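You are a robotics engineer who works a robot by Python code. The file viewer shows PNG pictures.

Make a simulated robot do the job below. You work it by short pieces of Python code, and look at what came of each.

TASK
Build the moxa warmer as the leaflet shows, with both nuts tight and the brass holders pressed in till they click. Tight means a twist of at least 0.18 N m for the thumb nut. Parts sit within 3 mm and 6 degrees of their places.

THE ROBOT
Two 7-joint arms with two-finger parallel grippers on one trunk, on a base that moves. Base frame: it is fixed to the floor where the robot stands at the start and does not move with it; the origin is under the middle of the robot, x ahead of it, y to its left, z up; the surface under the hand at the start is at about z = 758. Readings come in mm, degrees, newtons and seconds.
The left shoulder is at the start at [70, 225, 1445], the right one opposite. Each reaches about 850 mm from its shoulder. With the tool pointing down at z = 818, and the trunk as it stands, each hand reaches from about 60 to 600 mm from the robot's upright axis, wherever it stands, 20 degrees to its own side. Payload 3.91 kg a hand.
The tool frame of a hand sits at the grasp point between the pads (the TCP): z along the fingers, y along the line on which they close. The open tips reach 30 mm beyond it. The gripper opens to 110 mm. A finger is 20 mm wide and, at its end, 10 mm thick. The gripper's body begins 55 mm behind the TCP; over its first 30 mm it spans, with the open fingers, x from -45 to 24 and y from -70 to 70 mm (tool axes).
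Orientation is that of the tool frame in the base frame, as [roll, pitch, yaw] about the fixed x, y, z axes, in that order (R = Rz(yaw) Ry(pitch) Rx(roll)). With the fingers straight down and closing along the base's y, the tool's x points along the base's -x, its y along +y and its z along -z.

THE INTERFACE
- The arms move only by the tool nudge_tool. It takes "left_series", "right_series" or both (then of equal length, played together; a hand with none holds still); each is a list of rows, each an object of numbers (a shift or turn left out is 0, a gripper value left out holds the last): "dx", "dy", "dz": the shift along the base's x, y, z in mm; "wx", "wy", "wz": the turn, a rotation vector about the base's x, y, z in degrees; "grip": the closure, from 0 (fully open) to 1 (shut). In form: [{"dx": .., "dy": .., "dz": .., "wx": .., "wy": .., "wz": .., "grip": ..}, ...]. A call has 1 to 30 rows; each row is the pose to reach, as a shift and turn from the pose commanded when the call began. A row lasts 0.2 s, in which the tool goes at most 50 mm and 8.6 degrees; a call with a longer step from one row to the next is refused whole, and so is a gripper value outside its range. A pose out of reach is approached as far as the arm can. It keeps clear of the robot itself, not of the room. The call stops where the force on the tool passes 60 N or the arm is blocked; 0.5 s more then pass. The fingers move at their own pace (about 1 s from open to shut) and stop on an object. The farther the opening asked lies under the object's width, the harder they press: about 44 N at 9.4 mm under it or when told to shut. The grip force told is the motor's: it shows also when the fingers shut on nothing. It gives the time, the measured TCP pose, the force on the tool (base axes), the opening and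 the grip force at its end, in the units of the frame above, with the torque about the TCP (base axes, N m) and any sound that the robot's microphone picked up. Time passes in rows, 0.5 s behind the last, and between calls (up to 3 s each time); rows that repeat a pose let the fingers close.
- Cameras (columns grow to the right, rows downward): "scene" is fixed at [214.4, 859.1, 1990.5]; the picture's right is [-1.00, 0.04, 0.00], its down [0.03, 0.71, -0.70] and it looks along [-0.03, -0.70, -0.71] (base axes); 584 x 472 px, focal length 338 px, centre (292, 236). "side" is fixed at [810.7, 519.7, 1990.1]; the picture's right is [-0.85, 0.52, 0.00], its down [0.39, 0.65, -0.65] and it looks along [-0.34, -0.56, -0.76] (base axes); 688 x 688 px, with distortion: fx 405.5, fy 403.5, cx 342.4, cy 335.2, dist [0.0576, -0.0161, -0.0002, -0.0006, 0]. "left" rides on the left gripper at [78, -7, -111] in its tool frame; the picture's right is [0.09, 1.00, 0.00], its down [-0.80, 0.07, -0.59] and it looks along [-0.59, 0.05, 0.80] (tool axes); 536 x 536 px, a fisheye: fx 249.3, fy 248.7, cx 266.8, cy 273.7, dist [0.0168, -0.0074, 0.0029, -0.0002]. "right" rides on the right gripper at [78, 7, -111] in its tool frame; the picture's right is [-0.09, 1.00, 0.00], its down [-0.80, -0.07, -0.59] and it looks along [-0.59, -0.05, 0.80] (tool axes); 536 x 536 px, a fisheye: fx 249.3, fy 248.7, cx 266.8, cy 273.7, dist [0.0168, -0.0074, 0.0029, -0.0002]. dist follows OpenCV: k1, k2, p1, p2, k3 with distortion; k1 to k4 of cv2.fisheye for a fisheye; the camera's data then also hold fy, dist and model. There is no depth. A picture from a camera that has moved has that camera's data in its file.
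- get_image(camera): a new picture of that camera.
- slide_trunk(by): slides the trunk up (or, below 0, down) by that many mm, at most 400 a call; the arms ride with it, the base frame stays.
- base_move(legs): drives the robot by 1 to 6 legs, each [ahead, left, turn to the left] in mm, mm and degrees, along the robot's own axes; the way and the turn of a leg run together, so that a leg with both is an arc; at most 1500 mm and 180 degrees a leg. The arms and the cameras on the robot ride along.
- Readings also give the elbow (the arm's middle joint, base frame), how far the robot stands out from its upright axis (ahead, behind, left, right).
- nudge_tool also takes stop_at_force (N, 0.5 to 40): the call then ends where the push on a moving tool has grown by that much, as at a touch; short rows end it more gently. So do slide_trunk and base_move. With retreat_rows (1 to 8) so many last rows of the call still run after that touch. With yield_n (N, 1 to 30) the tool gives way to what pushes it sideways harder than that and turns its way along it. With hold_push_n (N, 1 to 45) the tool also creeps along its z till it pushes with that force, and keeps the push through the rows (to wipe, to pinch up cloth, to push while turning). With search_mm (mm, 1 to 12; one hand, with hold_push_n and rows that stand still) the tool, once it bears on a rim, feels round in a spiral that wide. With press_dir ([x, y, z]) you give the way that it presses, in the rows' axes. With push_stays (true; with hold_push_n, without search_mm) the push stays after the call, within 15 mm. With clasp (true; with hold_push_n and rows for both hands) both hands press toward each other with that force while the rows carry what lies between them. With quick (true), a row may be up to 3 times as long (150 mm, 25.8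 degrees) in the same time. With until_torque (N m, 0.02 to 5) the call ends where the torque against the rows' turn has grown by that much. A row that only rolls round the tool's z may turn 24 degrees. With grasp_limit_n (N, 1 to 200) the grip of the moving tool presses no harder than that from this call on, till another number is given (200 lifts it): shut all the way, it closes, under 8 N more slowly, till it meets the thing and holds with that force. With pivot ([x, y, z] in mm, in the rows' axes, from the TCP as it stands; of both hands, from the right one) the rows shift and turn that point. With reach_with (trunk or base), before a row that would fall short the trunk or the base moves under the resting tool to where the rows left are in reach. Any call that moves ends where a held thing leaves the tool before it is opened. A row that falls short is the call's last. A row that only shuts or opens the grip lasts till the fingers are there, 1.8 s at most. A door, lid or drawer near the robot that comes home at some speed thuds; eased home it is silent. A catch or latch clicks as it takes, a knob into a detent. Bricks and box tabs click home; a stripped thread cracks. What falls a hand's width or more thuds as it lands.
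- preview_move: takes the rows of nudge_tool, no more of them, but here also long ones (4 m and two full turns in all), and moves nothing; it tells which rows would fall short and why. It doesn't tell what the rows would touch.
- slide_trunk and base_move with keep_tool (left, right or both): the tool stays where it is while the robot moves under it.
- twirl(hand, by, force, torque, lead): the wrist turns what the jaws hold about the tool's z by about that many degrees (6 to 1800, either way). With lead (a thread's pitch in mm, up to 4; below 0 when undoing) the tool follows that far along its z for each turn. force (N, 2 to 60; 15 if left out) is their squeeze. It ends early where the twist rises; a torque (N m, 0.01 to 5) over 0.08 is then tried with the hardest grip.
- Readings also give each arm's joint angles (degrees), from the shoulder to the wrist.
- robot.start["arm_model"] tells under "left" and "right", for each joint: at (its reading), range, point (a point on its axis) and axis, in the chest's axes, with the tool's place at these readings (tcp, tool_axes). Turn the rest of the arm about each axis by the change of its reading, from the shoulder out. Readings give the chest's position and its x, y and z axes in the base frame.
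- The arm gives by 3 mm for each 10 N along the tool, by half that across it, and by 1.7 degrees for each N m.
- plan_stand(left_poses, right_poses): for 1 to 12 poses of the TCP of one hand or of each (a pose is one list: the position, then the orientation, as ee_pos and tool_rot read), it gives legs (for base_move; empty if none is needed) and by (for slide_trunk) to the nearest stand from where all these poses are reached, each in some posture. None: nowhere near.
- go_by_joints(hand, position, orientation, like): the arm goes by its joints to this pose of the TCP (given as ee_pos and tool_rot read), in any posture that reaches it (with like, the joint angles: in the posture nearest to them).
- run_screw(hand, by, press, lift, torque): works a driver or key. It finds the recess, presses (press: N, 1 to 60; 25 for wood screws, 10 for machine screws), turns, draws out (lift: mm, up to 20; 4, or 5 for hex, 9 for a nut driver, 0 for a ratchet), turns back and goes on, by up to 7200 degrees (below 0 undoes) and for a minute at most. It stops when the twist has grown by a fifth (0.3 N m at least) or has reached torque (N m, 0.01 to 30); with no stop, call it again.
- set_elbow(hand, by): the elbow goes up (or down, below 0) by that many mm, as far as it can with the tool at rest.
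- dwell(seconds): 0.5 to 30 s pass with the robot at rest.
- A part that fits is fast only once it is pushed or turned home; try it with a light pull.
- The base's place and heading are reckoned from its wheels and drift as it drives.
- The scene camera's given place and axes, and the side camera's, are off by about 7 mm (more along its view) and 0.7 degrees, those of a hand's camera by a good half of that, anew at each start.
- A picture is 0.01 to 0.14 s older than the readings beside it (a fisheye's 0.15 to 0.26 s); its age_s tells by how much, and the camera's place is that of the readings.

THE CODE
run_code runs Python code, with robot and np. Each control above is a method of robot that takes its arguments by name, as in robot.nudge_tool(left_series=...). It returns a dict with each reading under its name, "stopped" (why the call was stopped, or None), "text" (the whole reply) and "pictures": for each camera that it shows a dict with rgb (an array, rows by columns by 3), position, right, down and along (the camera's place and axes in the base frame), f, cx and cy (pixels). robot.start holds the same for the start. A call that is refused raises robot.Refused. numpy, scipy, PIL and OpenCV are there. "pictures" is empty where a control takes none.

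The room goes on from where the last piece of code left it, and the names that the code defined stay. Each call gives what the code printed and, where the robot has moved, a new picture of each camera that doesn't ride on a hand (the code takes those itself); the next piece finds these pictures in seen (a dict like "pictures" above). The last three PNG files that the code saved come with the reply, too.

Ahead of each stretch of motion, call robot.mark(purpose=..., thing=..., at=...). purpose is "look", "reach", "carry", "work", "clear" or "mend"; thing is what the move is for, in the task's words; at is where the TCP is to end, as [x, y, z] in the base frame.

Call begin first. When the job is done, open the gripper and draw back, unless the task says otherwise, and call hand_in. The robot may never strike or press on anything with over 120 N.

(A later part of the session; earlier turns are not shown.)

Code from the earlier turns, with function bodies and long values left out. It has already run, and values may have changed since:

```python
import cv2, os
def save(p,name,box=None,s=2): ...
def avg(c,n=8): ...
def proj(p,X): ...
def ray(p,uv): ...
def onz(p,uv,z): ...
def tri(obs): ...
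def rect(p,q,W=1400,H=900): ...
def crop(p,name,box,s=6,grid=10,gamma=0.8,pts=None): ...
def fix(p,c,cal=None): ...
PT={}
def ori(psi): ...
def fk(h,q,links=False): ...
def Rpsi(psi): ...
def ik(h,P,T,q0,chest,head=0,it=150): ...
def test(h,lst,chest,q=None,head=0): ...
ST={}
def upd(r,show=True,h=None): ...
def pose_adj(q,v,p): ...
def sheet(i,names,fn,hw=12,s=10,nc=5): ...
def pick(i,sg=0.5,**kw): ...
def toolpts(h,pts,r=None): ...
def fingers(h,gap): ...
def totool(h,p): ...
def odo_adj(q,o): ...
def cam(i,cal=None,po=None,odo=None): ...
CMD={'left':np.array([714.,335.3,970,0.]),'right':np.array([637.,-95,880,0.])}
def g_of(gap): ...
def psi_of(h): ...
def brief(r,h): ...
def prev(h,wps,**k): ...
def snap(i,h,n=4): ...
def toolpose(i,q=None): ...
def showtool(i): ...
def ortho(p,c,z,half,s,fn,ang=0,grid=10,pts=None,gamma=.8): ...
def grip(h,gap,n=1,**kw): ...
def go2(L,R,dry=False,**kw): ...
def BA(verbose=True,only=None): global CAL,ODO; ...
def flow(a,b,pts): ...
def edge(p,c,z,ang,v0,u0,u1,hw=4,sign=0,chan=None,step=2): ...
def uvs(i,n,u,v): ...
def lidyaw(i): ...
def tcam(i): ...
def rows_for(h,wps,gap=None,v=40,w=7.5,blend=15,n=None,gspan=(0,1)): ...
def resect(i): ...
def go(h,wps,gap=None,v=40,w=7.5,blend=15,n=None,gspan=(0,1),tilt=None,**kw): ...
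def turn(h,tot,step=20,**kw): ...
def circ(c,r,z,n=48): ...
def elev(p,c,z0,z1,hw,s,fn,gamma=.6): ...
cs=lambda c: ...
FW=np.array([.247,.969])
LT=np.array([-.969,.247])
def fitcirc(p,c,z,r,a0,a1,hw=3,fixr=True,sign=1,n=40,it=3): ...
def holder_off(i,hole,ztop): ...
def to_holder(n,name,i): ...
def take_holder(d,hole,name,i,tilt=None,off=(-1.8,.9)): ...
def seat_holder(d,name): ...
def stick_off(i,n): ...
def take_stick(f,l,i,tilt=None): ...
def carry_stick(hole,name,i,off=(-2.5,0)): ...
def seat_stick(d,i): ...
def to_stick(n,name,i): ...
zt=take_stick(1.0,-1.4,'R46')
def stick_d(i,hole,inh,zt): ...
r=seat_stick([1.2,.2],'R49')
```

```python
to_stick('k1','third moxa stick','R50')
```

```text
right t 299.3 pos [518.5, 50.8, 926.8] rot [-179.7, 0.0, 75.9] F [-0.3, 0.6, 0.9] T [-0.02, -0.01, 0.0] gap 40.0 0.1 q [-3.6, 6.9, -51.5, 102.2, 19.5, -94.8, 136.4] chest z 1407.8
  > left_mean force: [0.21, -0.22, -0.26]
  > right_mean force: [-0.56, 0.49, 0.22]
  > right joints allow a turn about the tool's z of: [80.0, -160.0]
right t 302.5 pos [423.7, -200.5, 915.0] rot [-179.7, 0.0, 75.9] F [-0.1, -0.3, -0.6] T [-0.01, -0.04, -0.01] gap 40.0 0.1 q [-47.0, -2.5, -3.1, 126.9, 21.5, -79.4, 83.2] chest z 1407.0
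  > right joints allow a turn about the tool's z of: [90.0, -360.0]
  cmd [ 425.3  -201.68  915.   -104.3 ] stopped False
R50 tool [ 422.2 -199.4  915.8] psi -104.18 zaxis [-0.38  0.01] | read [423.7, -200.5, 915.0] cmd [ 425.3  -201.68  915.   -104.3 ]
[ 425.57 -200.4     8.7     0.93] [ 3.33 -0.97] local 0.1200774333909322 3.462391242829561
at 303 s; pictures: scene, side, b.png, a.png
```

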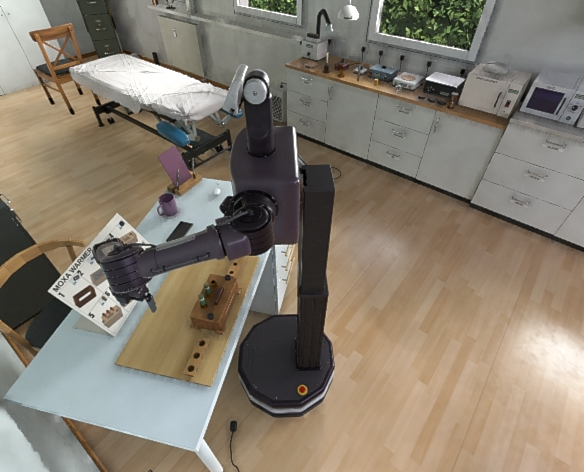

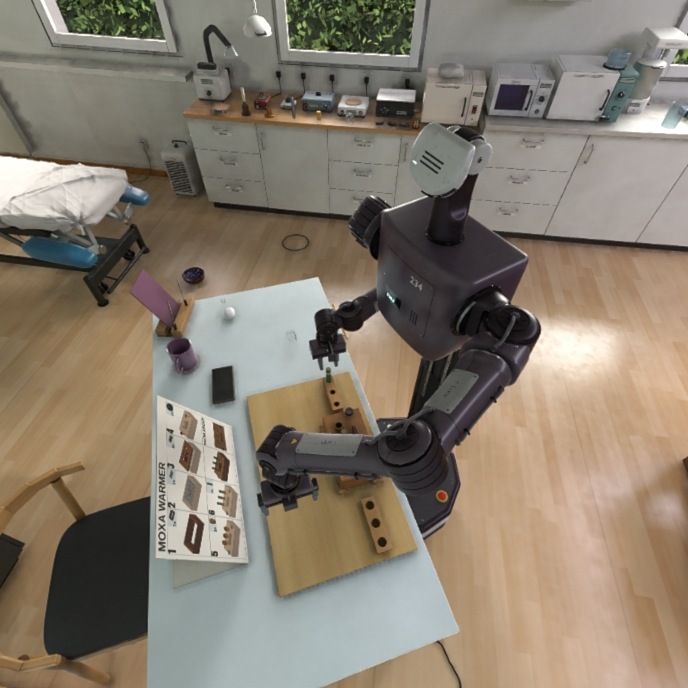

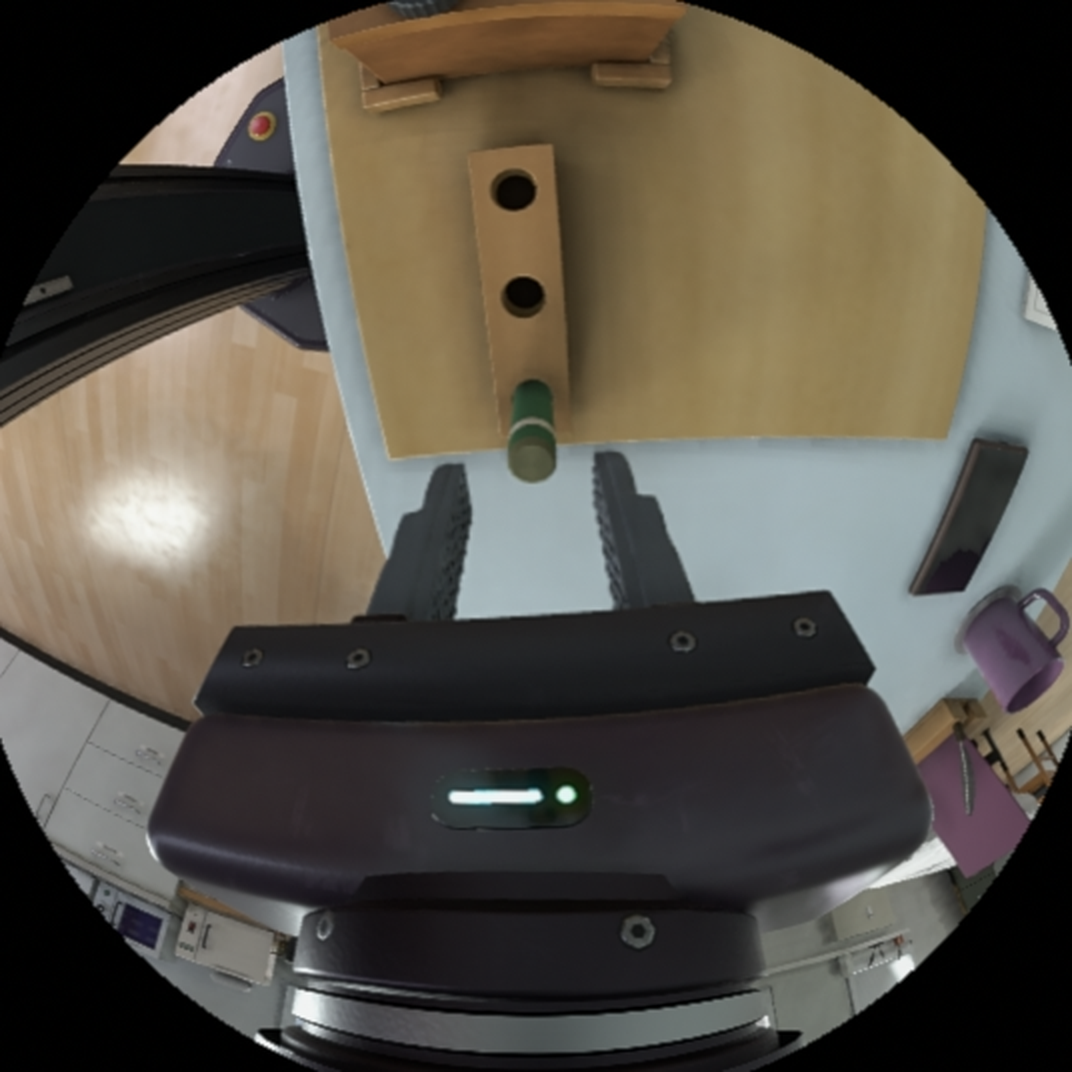

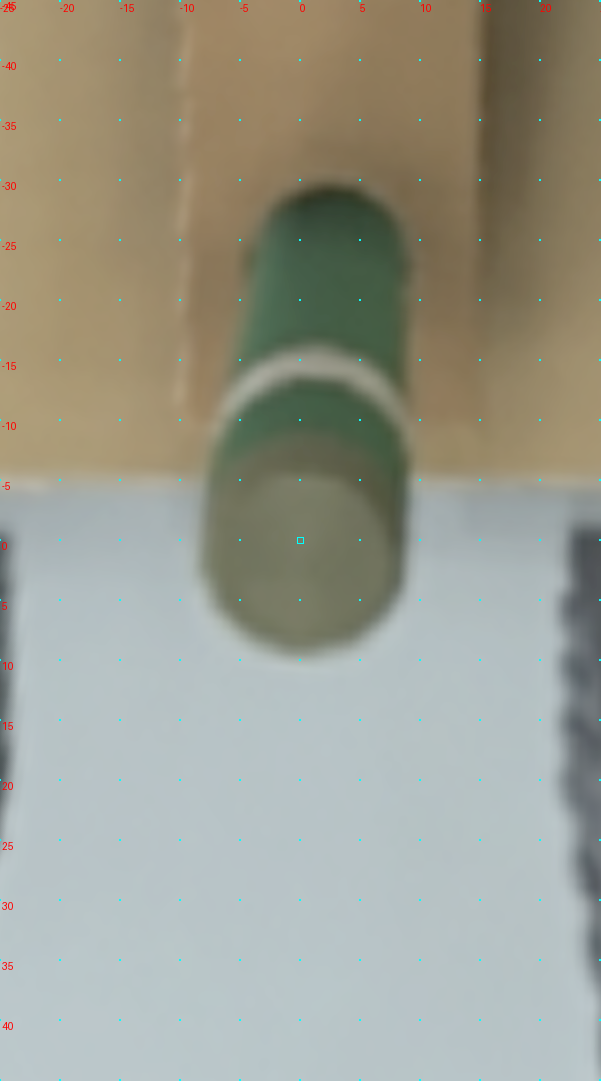

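```python
zt=take_stick(1.7,.3,'R51')
assert 15<ST['right_finger_gap']<19
carry_stick('Plb1','third moxa stick','R52',off=(-.6,-1.2))
d=stick_d('R52','Plb1',(0,.2),zt)
ortho(tcam('R52'),(0,0),zt,(50,25),10,'a.png',grid=5,gamma=.7)
```

```text
right t 303.8 pos [424.8, -201.0, 872.0] rot [-179.8, 0.0, 75.9] F [-0.3, -0.8, -0.7] T [0.01, 0.0, -0.01] gap 40.0 0.0 q [-44.2, -7.5, 0.9, 118.4, 16.6, -73.4, 82.2] chest z 1407.8
  > right joints allow a turn about the tool's z of: [0.0, -360.0]
  cmd [ 425.17 -203.41  872.   -104.3 ] stopped False
right t 305.4 pos [424.5, -200.9, 871.5] rot [-179.8, 0.0, 75.8] F [0.9, -0.6, -0.9] T [-0.01, 0.01, 0.0] gap 16.7 20.0 q [-44.3, -7.5, 0.8, 118.4, 16.7, -73.1, 82.2] chest z 1407.6
  > left_mean force: [0.38, 0.01, -0.05]
  > right_mean force: [-0.08, 0.03, -0.02]
  > right joints allow a turn about the tool's z of: [0.0, -360.0]
R51 tool [ 424.3 -200.5  871.5] psi -104.08 zaxis [-0.27 -0.06] | read [424.5, -200.9, 871.5] cmd [ 425.17 -203.41  872.   -104.3 ]
zt -3.397254617134422
right t 308.1 pos [503.4, 2.7, 986.9] rot [-179.9, -0.3, 75.9] F [-0.1, 0.6, 0.3] T [0.01, 0.01, 0.0] gap 16.7 20.0 q [-8.6, 13.3, -46.1, 118.8, 13.3, -103.3, 138.6] chest z 1407.9
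  > right joints allow a turn about the tool's z of: [60.0, -130.0]
  cmd [ 504.35    1.97  988.   -104.3 ] stopped False
R52 tool [503.3   3.  986.8] psi -104.04 zaxis [-0.02  0.33] | read [503.4, 2.7, 986.9] cmd [ 504.35    1.97  988.   -104.3 ]
holder [503.08   2.16   9.6    0.13] foot [503.46   3.55 885.79] foot fit [502.58   2.44   8.8    0.24] d [ 0.06 -0.83] fwd,lat 0.7881205453415112 0.26126101769046456
at 308 s; pictures: scene, side, c.png, b.png, a.png
```

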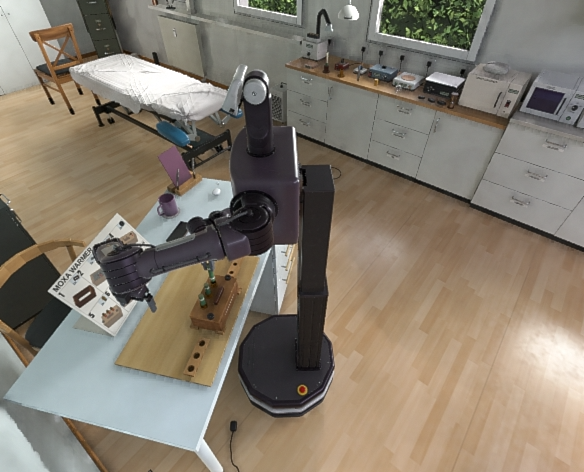

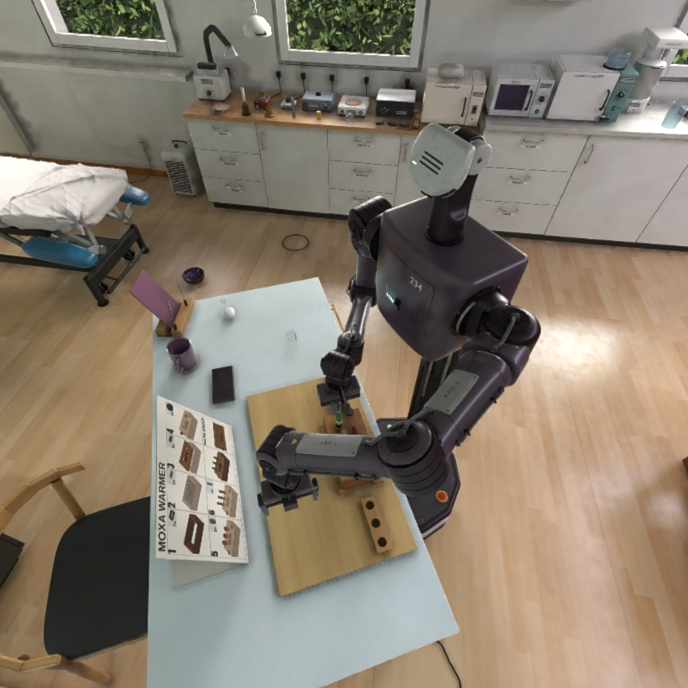

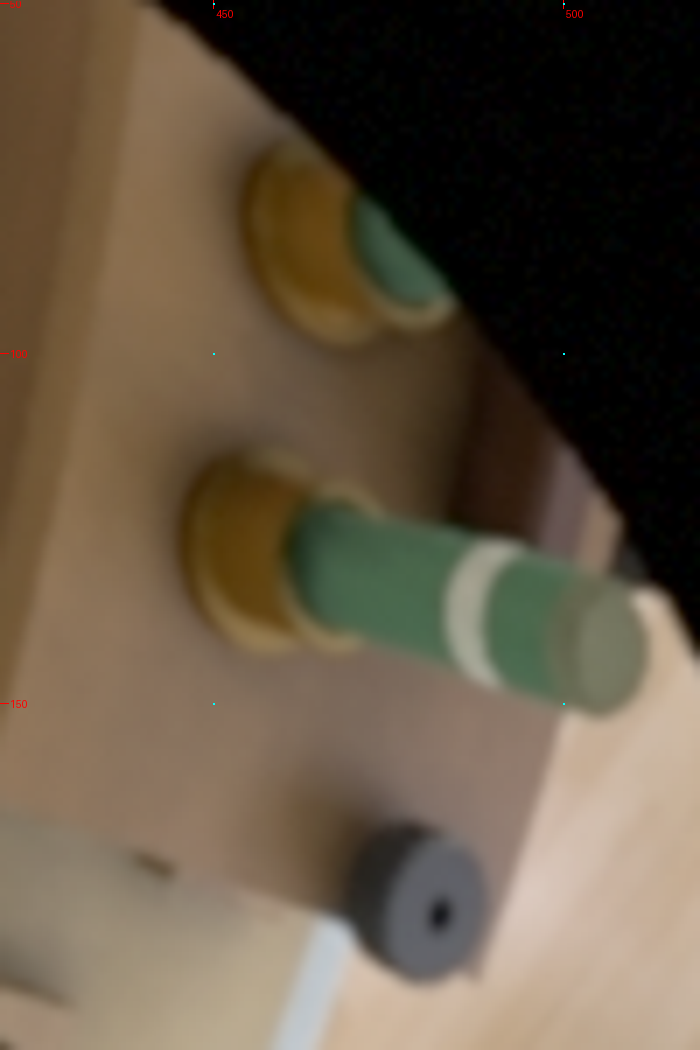

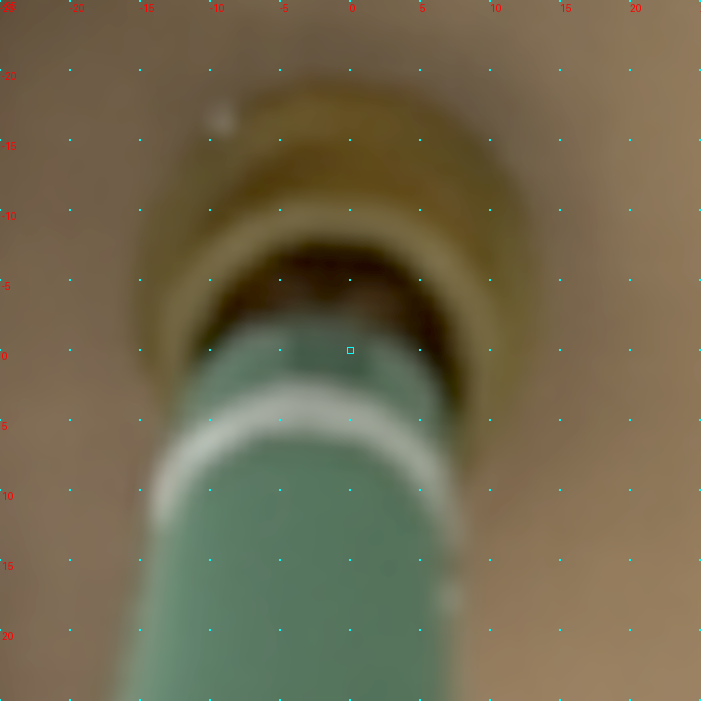

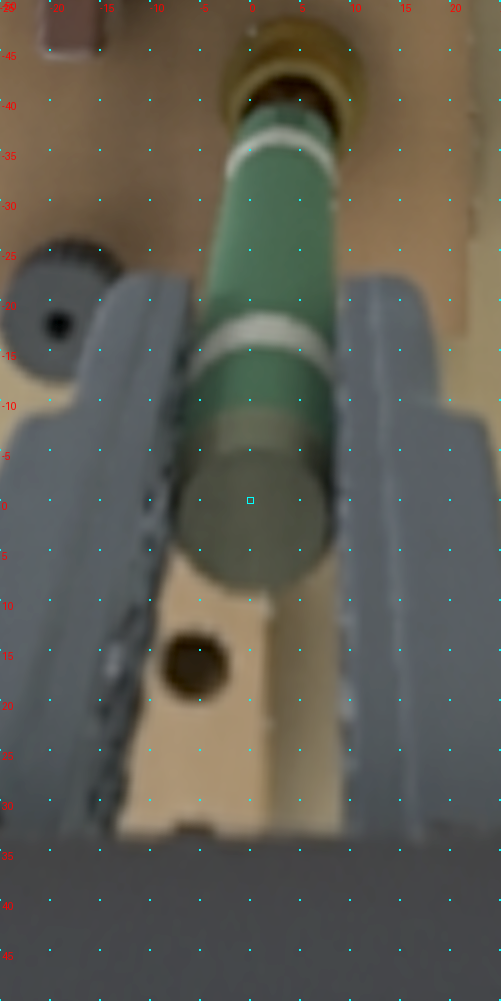

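```python
r=seat_stick([.3,0],'R53')
print('stick top z',r['right_ee_pos'][2]+zt)
```

```text
right t 312.0 pos [503.7, 2.5, 927.6] rot [-179.8, -0.5, 75.9] F [-0.4, 0.0, -0.8] T [0.08, -0.05, 0.02] gap 16.7 19.9 q [-11.2, 12.3, -44.7, 110.3, 14.3, -93.5, 135.7] chest z 1407.9
  > right joints allow a turn about the tool's z of: [80.0, -160.0]
  > stopped in row 17 (right hand): the force on the tool changed by as much as was asked; the commanded pose now lies on the row's line, as far along as the tool got
  cmd [ 504.65    1.97  927.6  -104.3 ] stopped True
stick top z 924.2027453828656
at 312 s; pictures: scene, side, a.png, c.png
```

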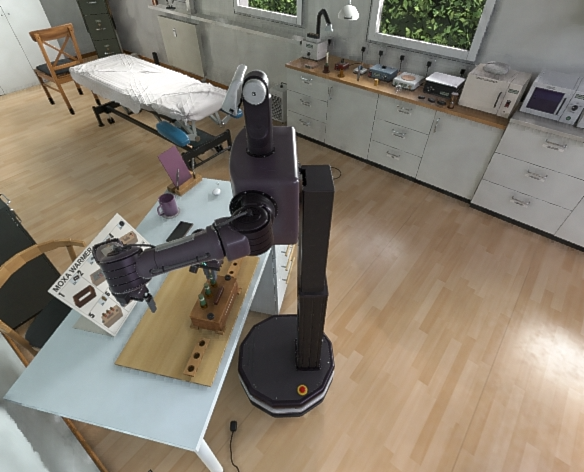

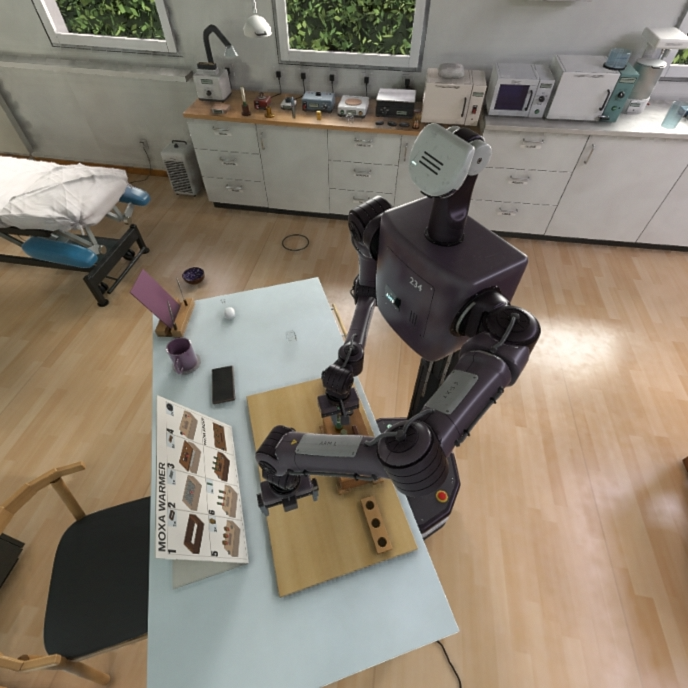

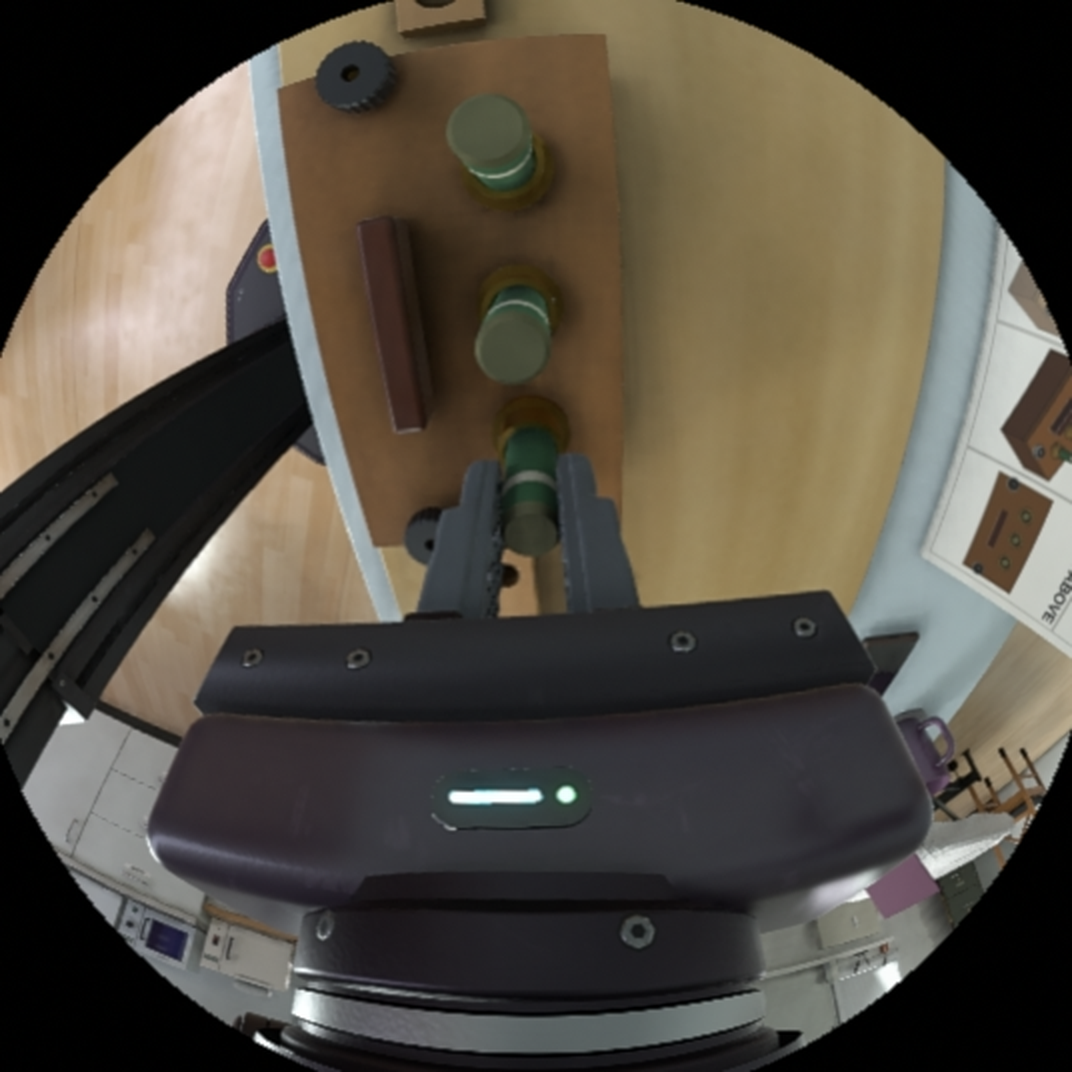

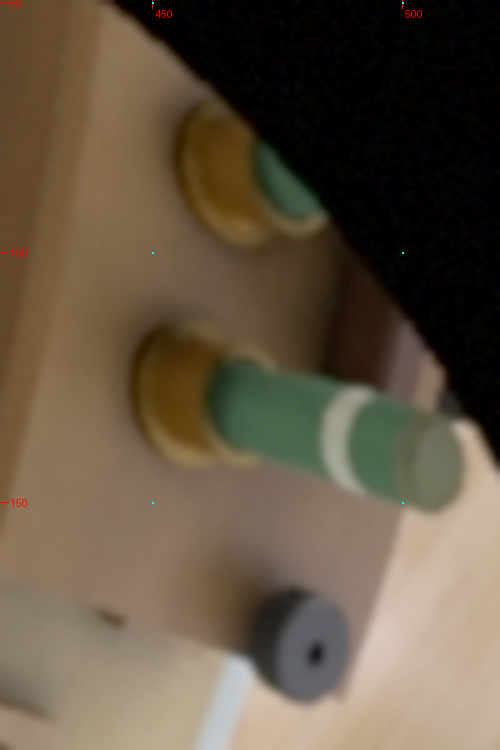

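```python
robot.mark(purpose='clear',thing='third moxa stick',at=[600,-65,1005])
grip('right',40)
c=CMD['right']
r=go('right',[[c[0],c[1],975,c[3]],[600,-65,1005,c[3]]],gap=110,blend=9)
save(snap('R54','right',6),'a.png')
ov=[]
for n in('Plb1','Plb2','Plb3'): ov+=[circ(PT[n],8,924),circ(PT[n],15.5,850.3)]
for n in('N_m','N_p'): ov+=[circ(PT[n],12.3,866.6)]
crop(cam('R54'),'b.png',(40,20,260,200),6,grid=100,gamma=.7,pts=ov)
crop(cam('R54'),'c.png',(40,20,260,200),6,grid=100,gamma=.7)
```

```text
right t 313.0 pos [503.6, 2.2, 927.5] rot [-179.8, -0.5, 75.9] F [0.2, -0.2, -0.1] T [-0.01, -0.02, 0.01] gap 39.8 0.1 q [-11.3, 12.2, -44.6, 110.3, 14.3, -93.4, 135.6] chest z 1408.0
  > left_mean force: [-0.09, -0.38, -0.17]
  > right_mean force: [0.1, 0.0, 0.27]
  > right joints allow a turn about the tool's z of: [80.0, -160.0]
right t 314.7 pos [602.5, -64.3, 1003.9] rot [-179.9, -0.2, 75.9] F [-0.1, -0.1, 0.2] T [0.02, 0.01, -0.01] gap 109.7 0.1 q [-3.2, 6.0, -27.4, 112.7, 13.5, -107.3, 118.9] chest z 1408.0
  > right joints allow a turn about the tool's z of: [80.0, -100.0]
  cmd [ 600.   -65.  1005.  -104.3] stopped False
at 315 s; pictures: scene, side, a.png, b.png, c.png
```

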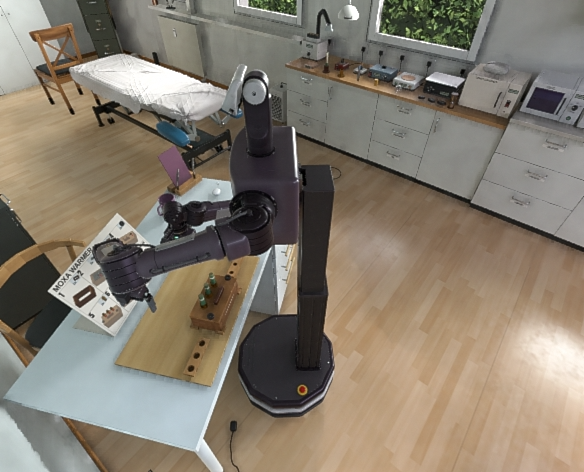

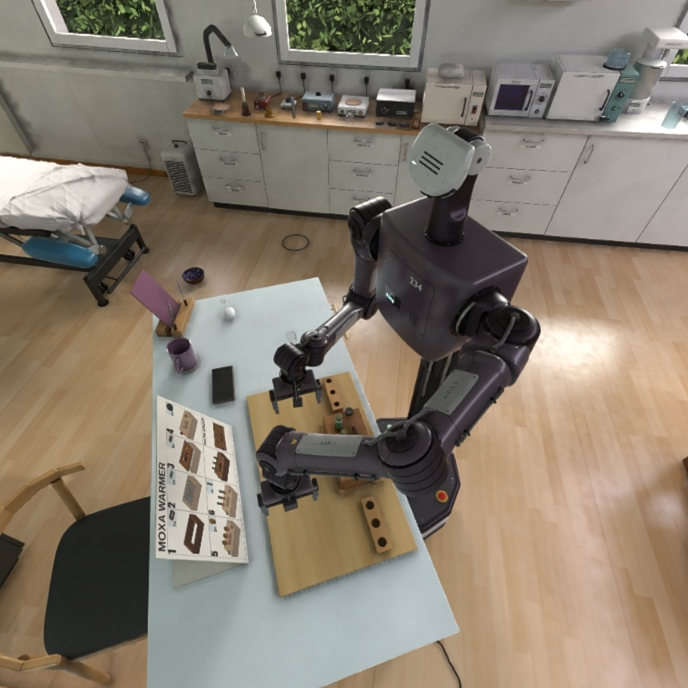

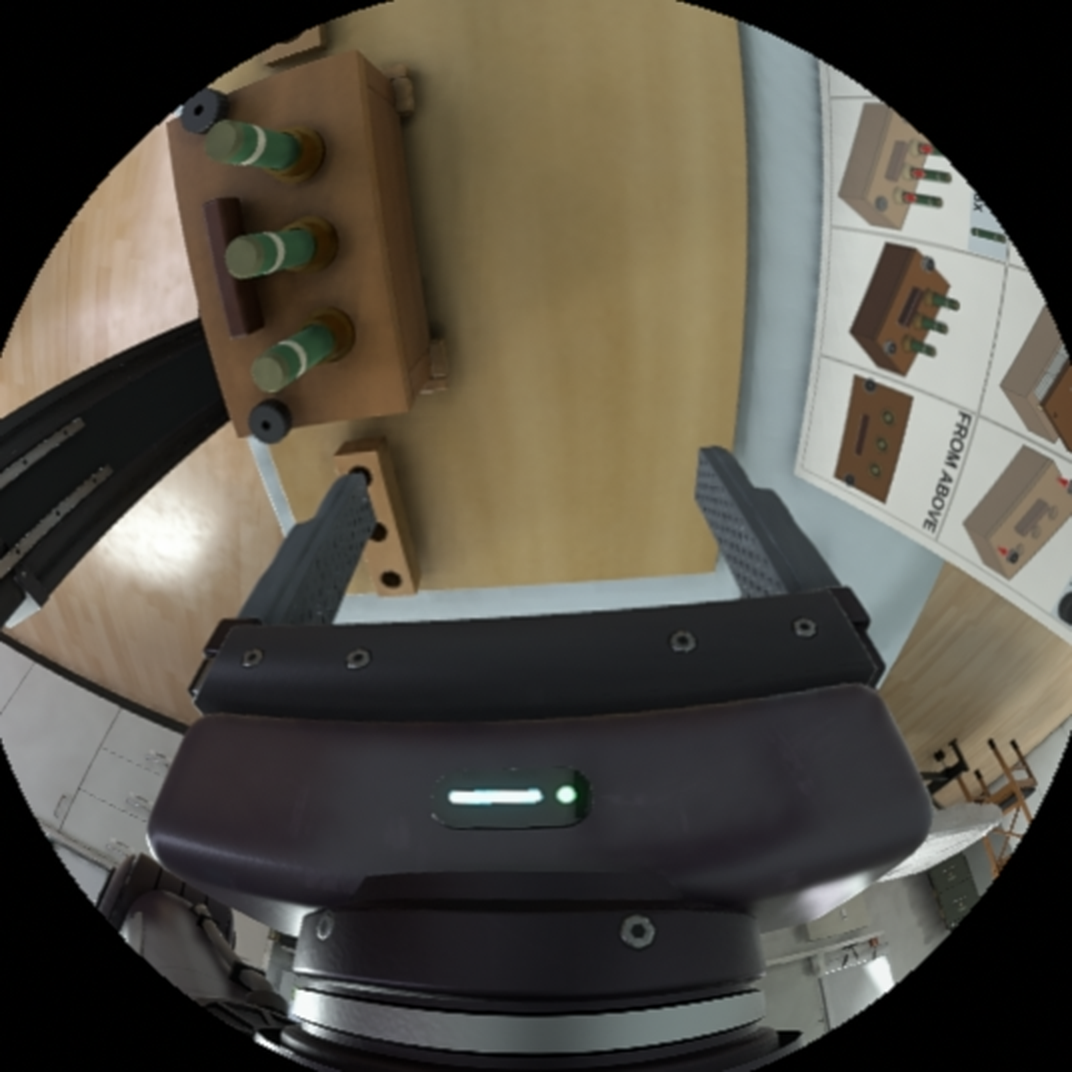

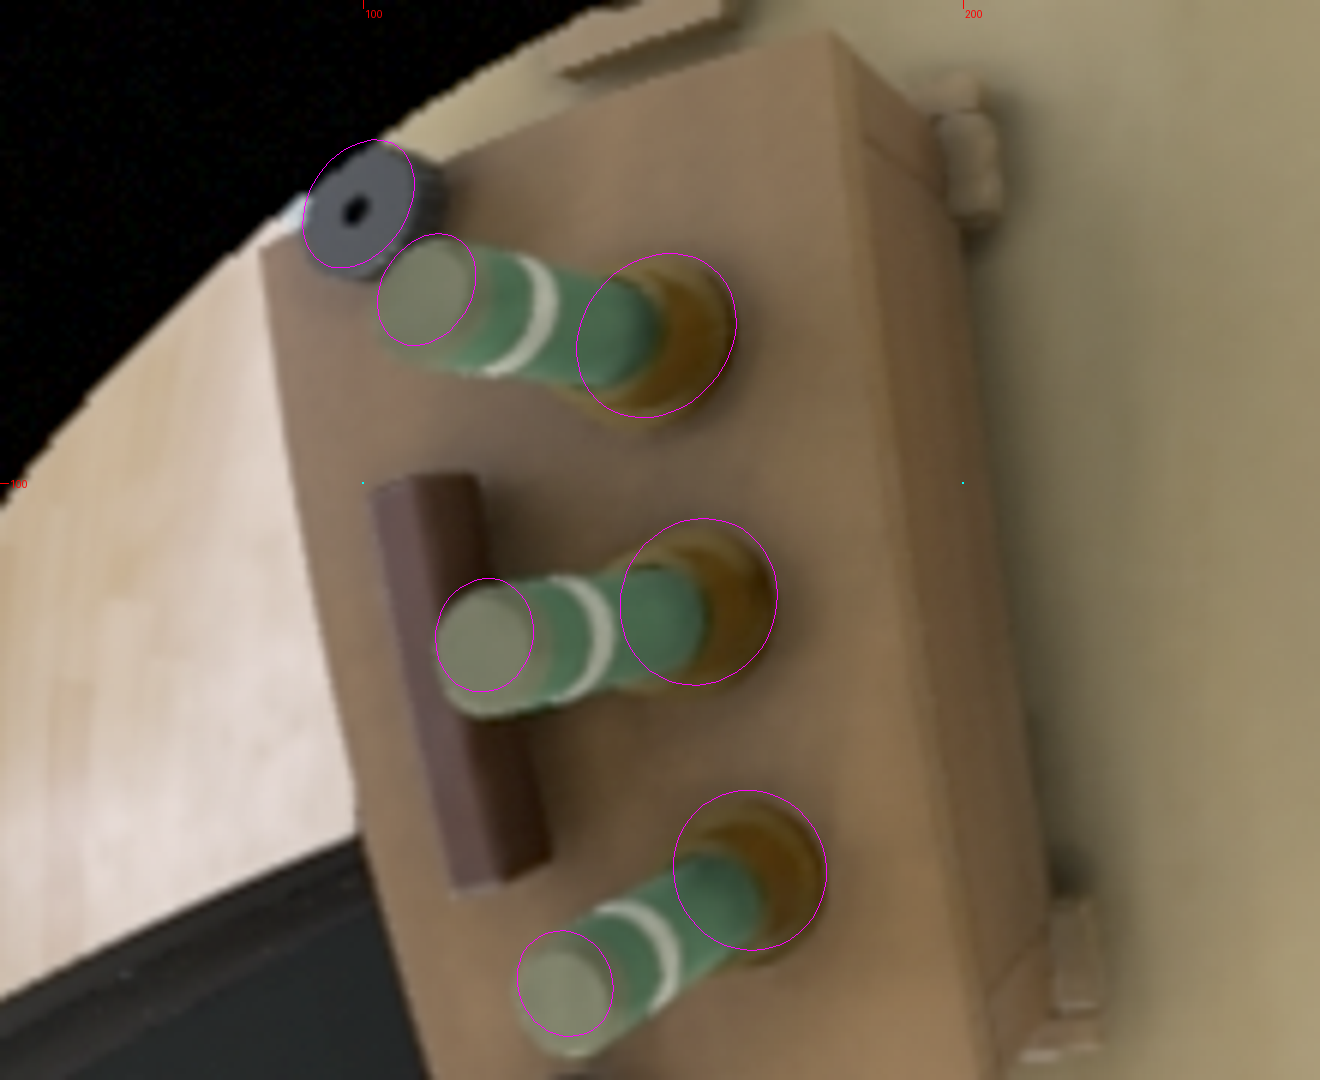

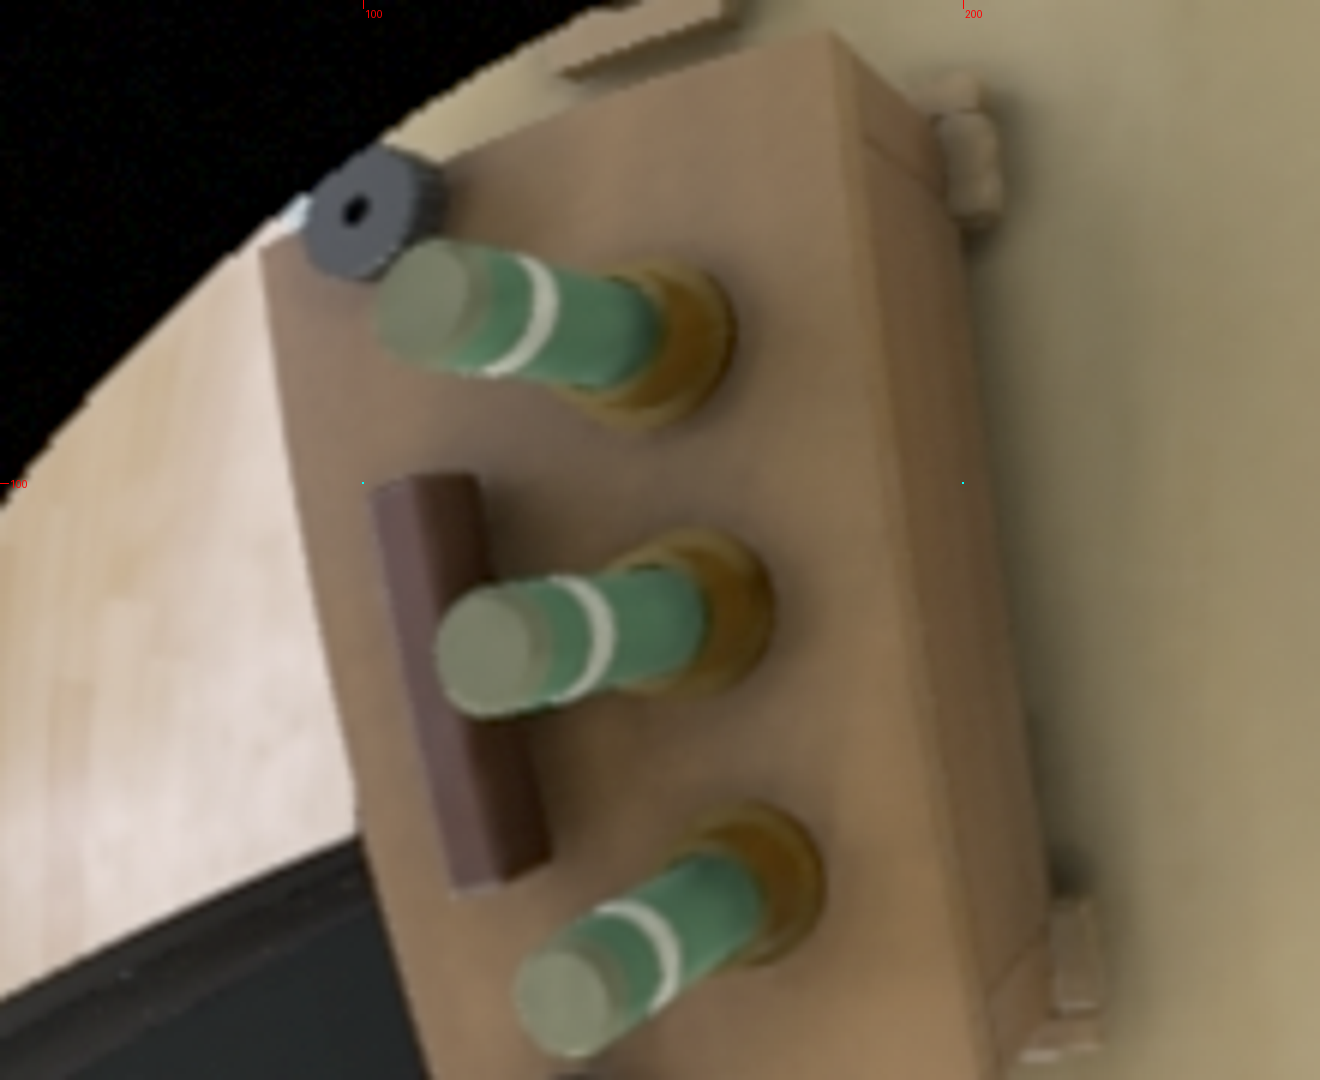

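Request:
hand_in()

```text
Handed in.
```

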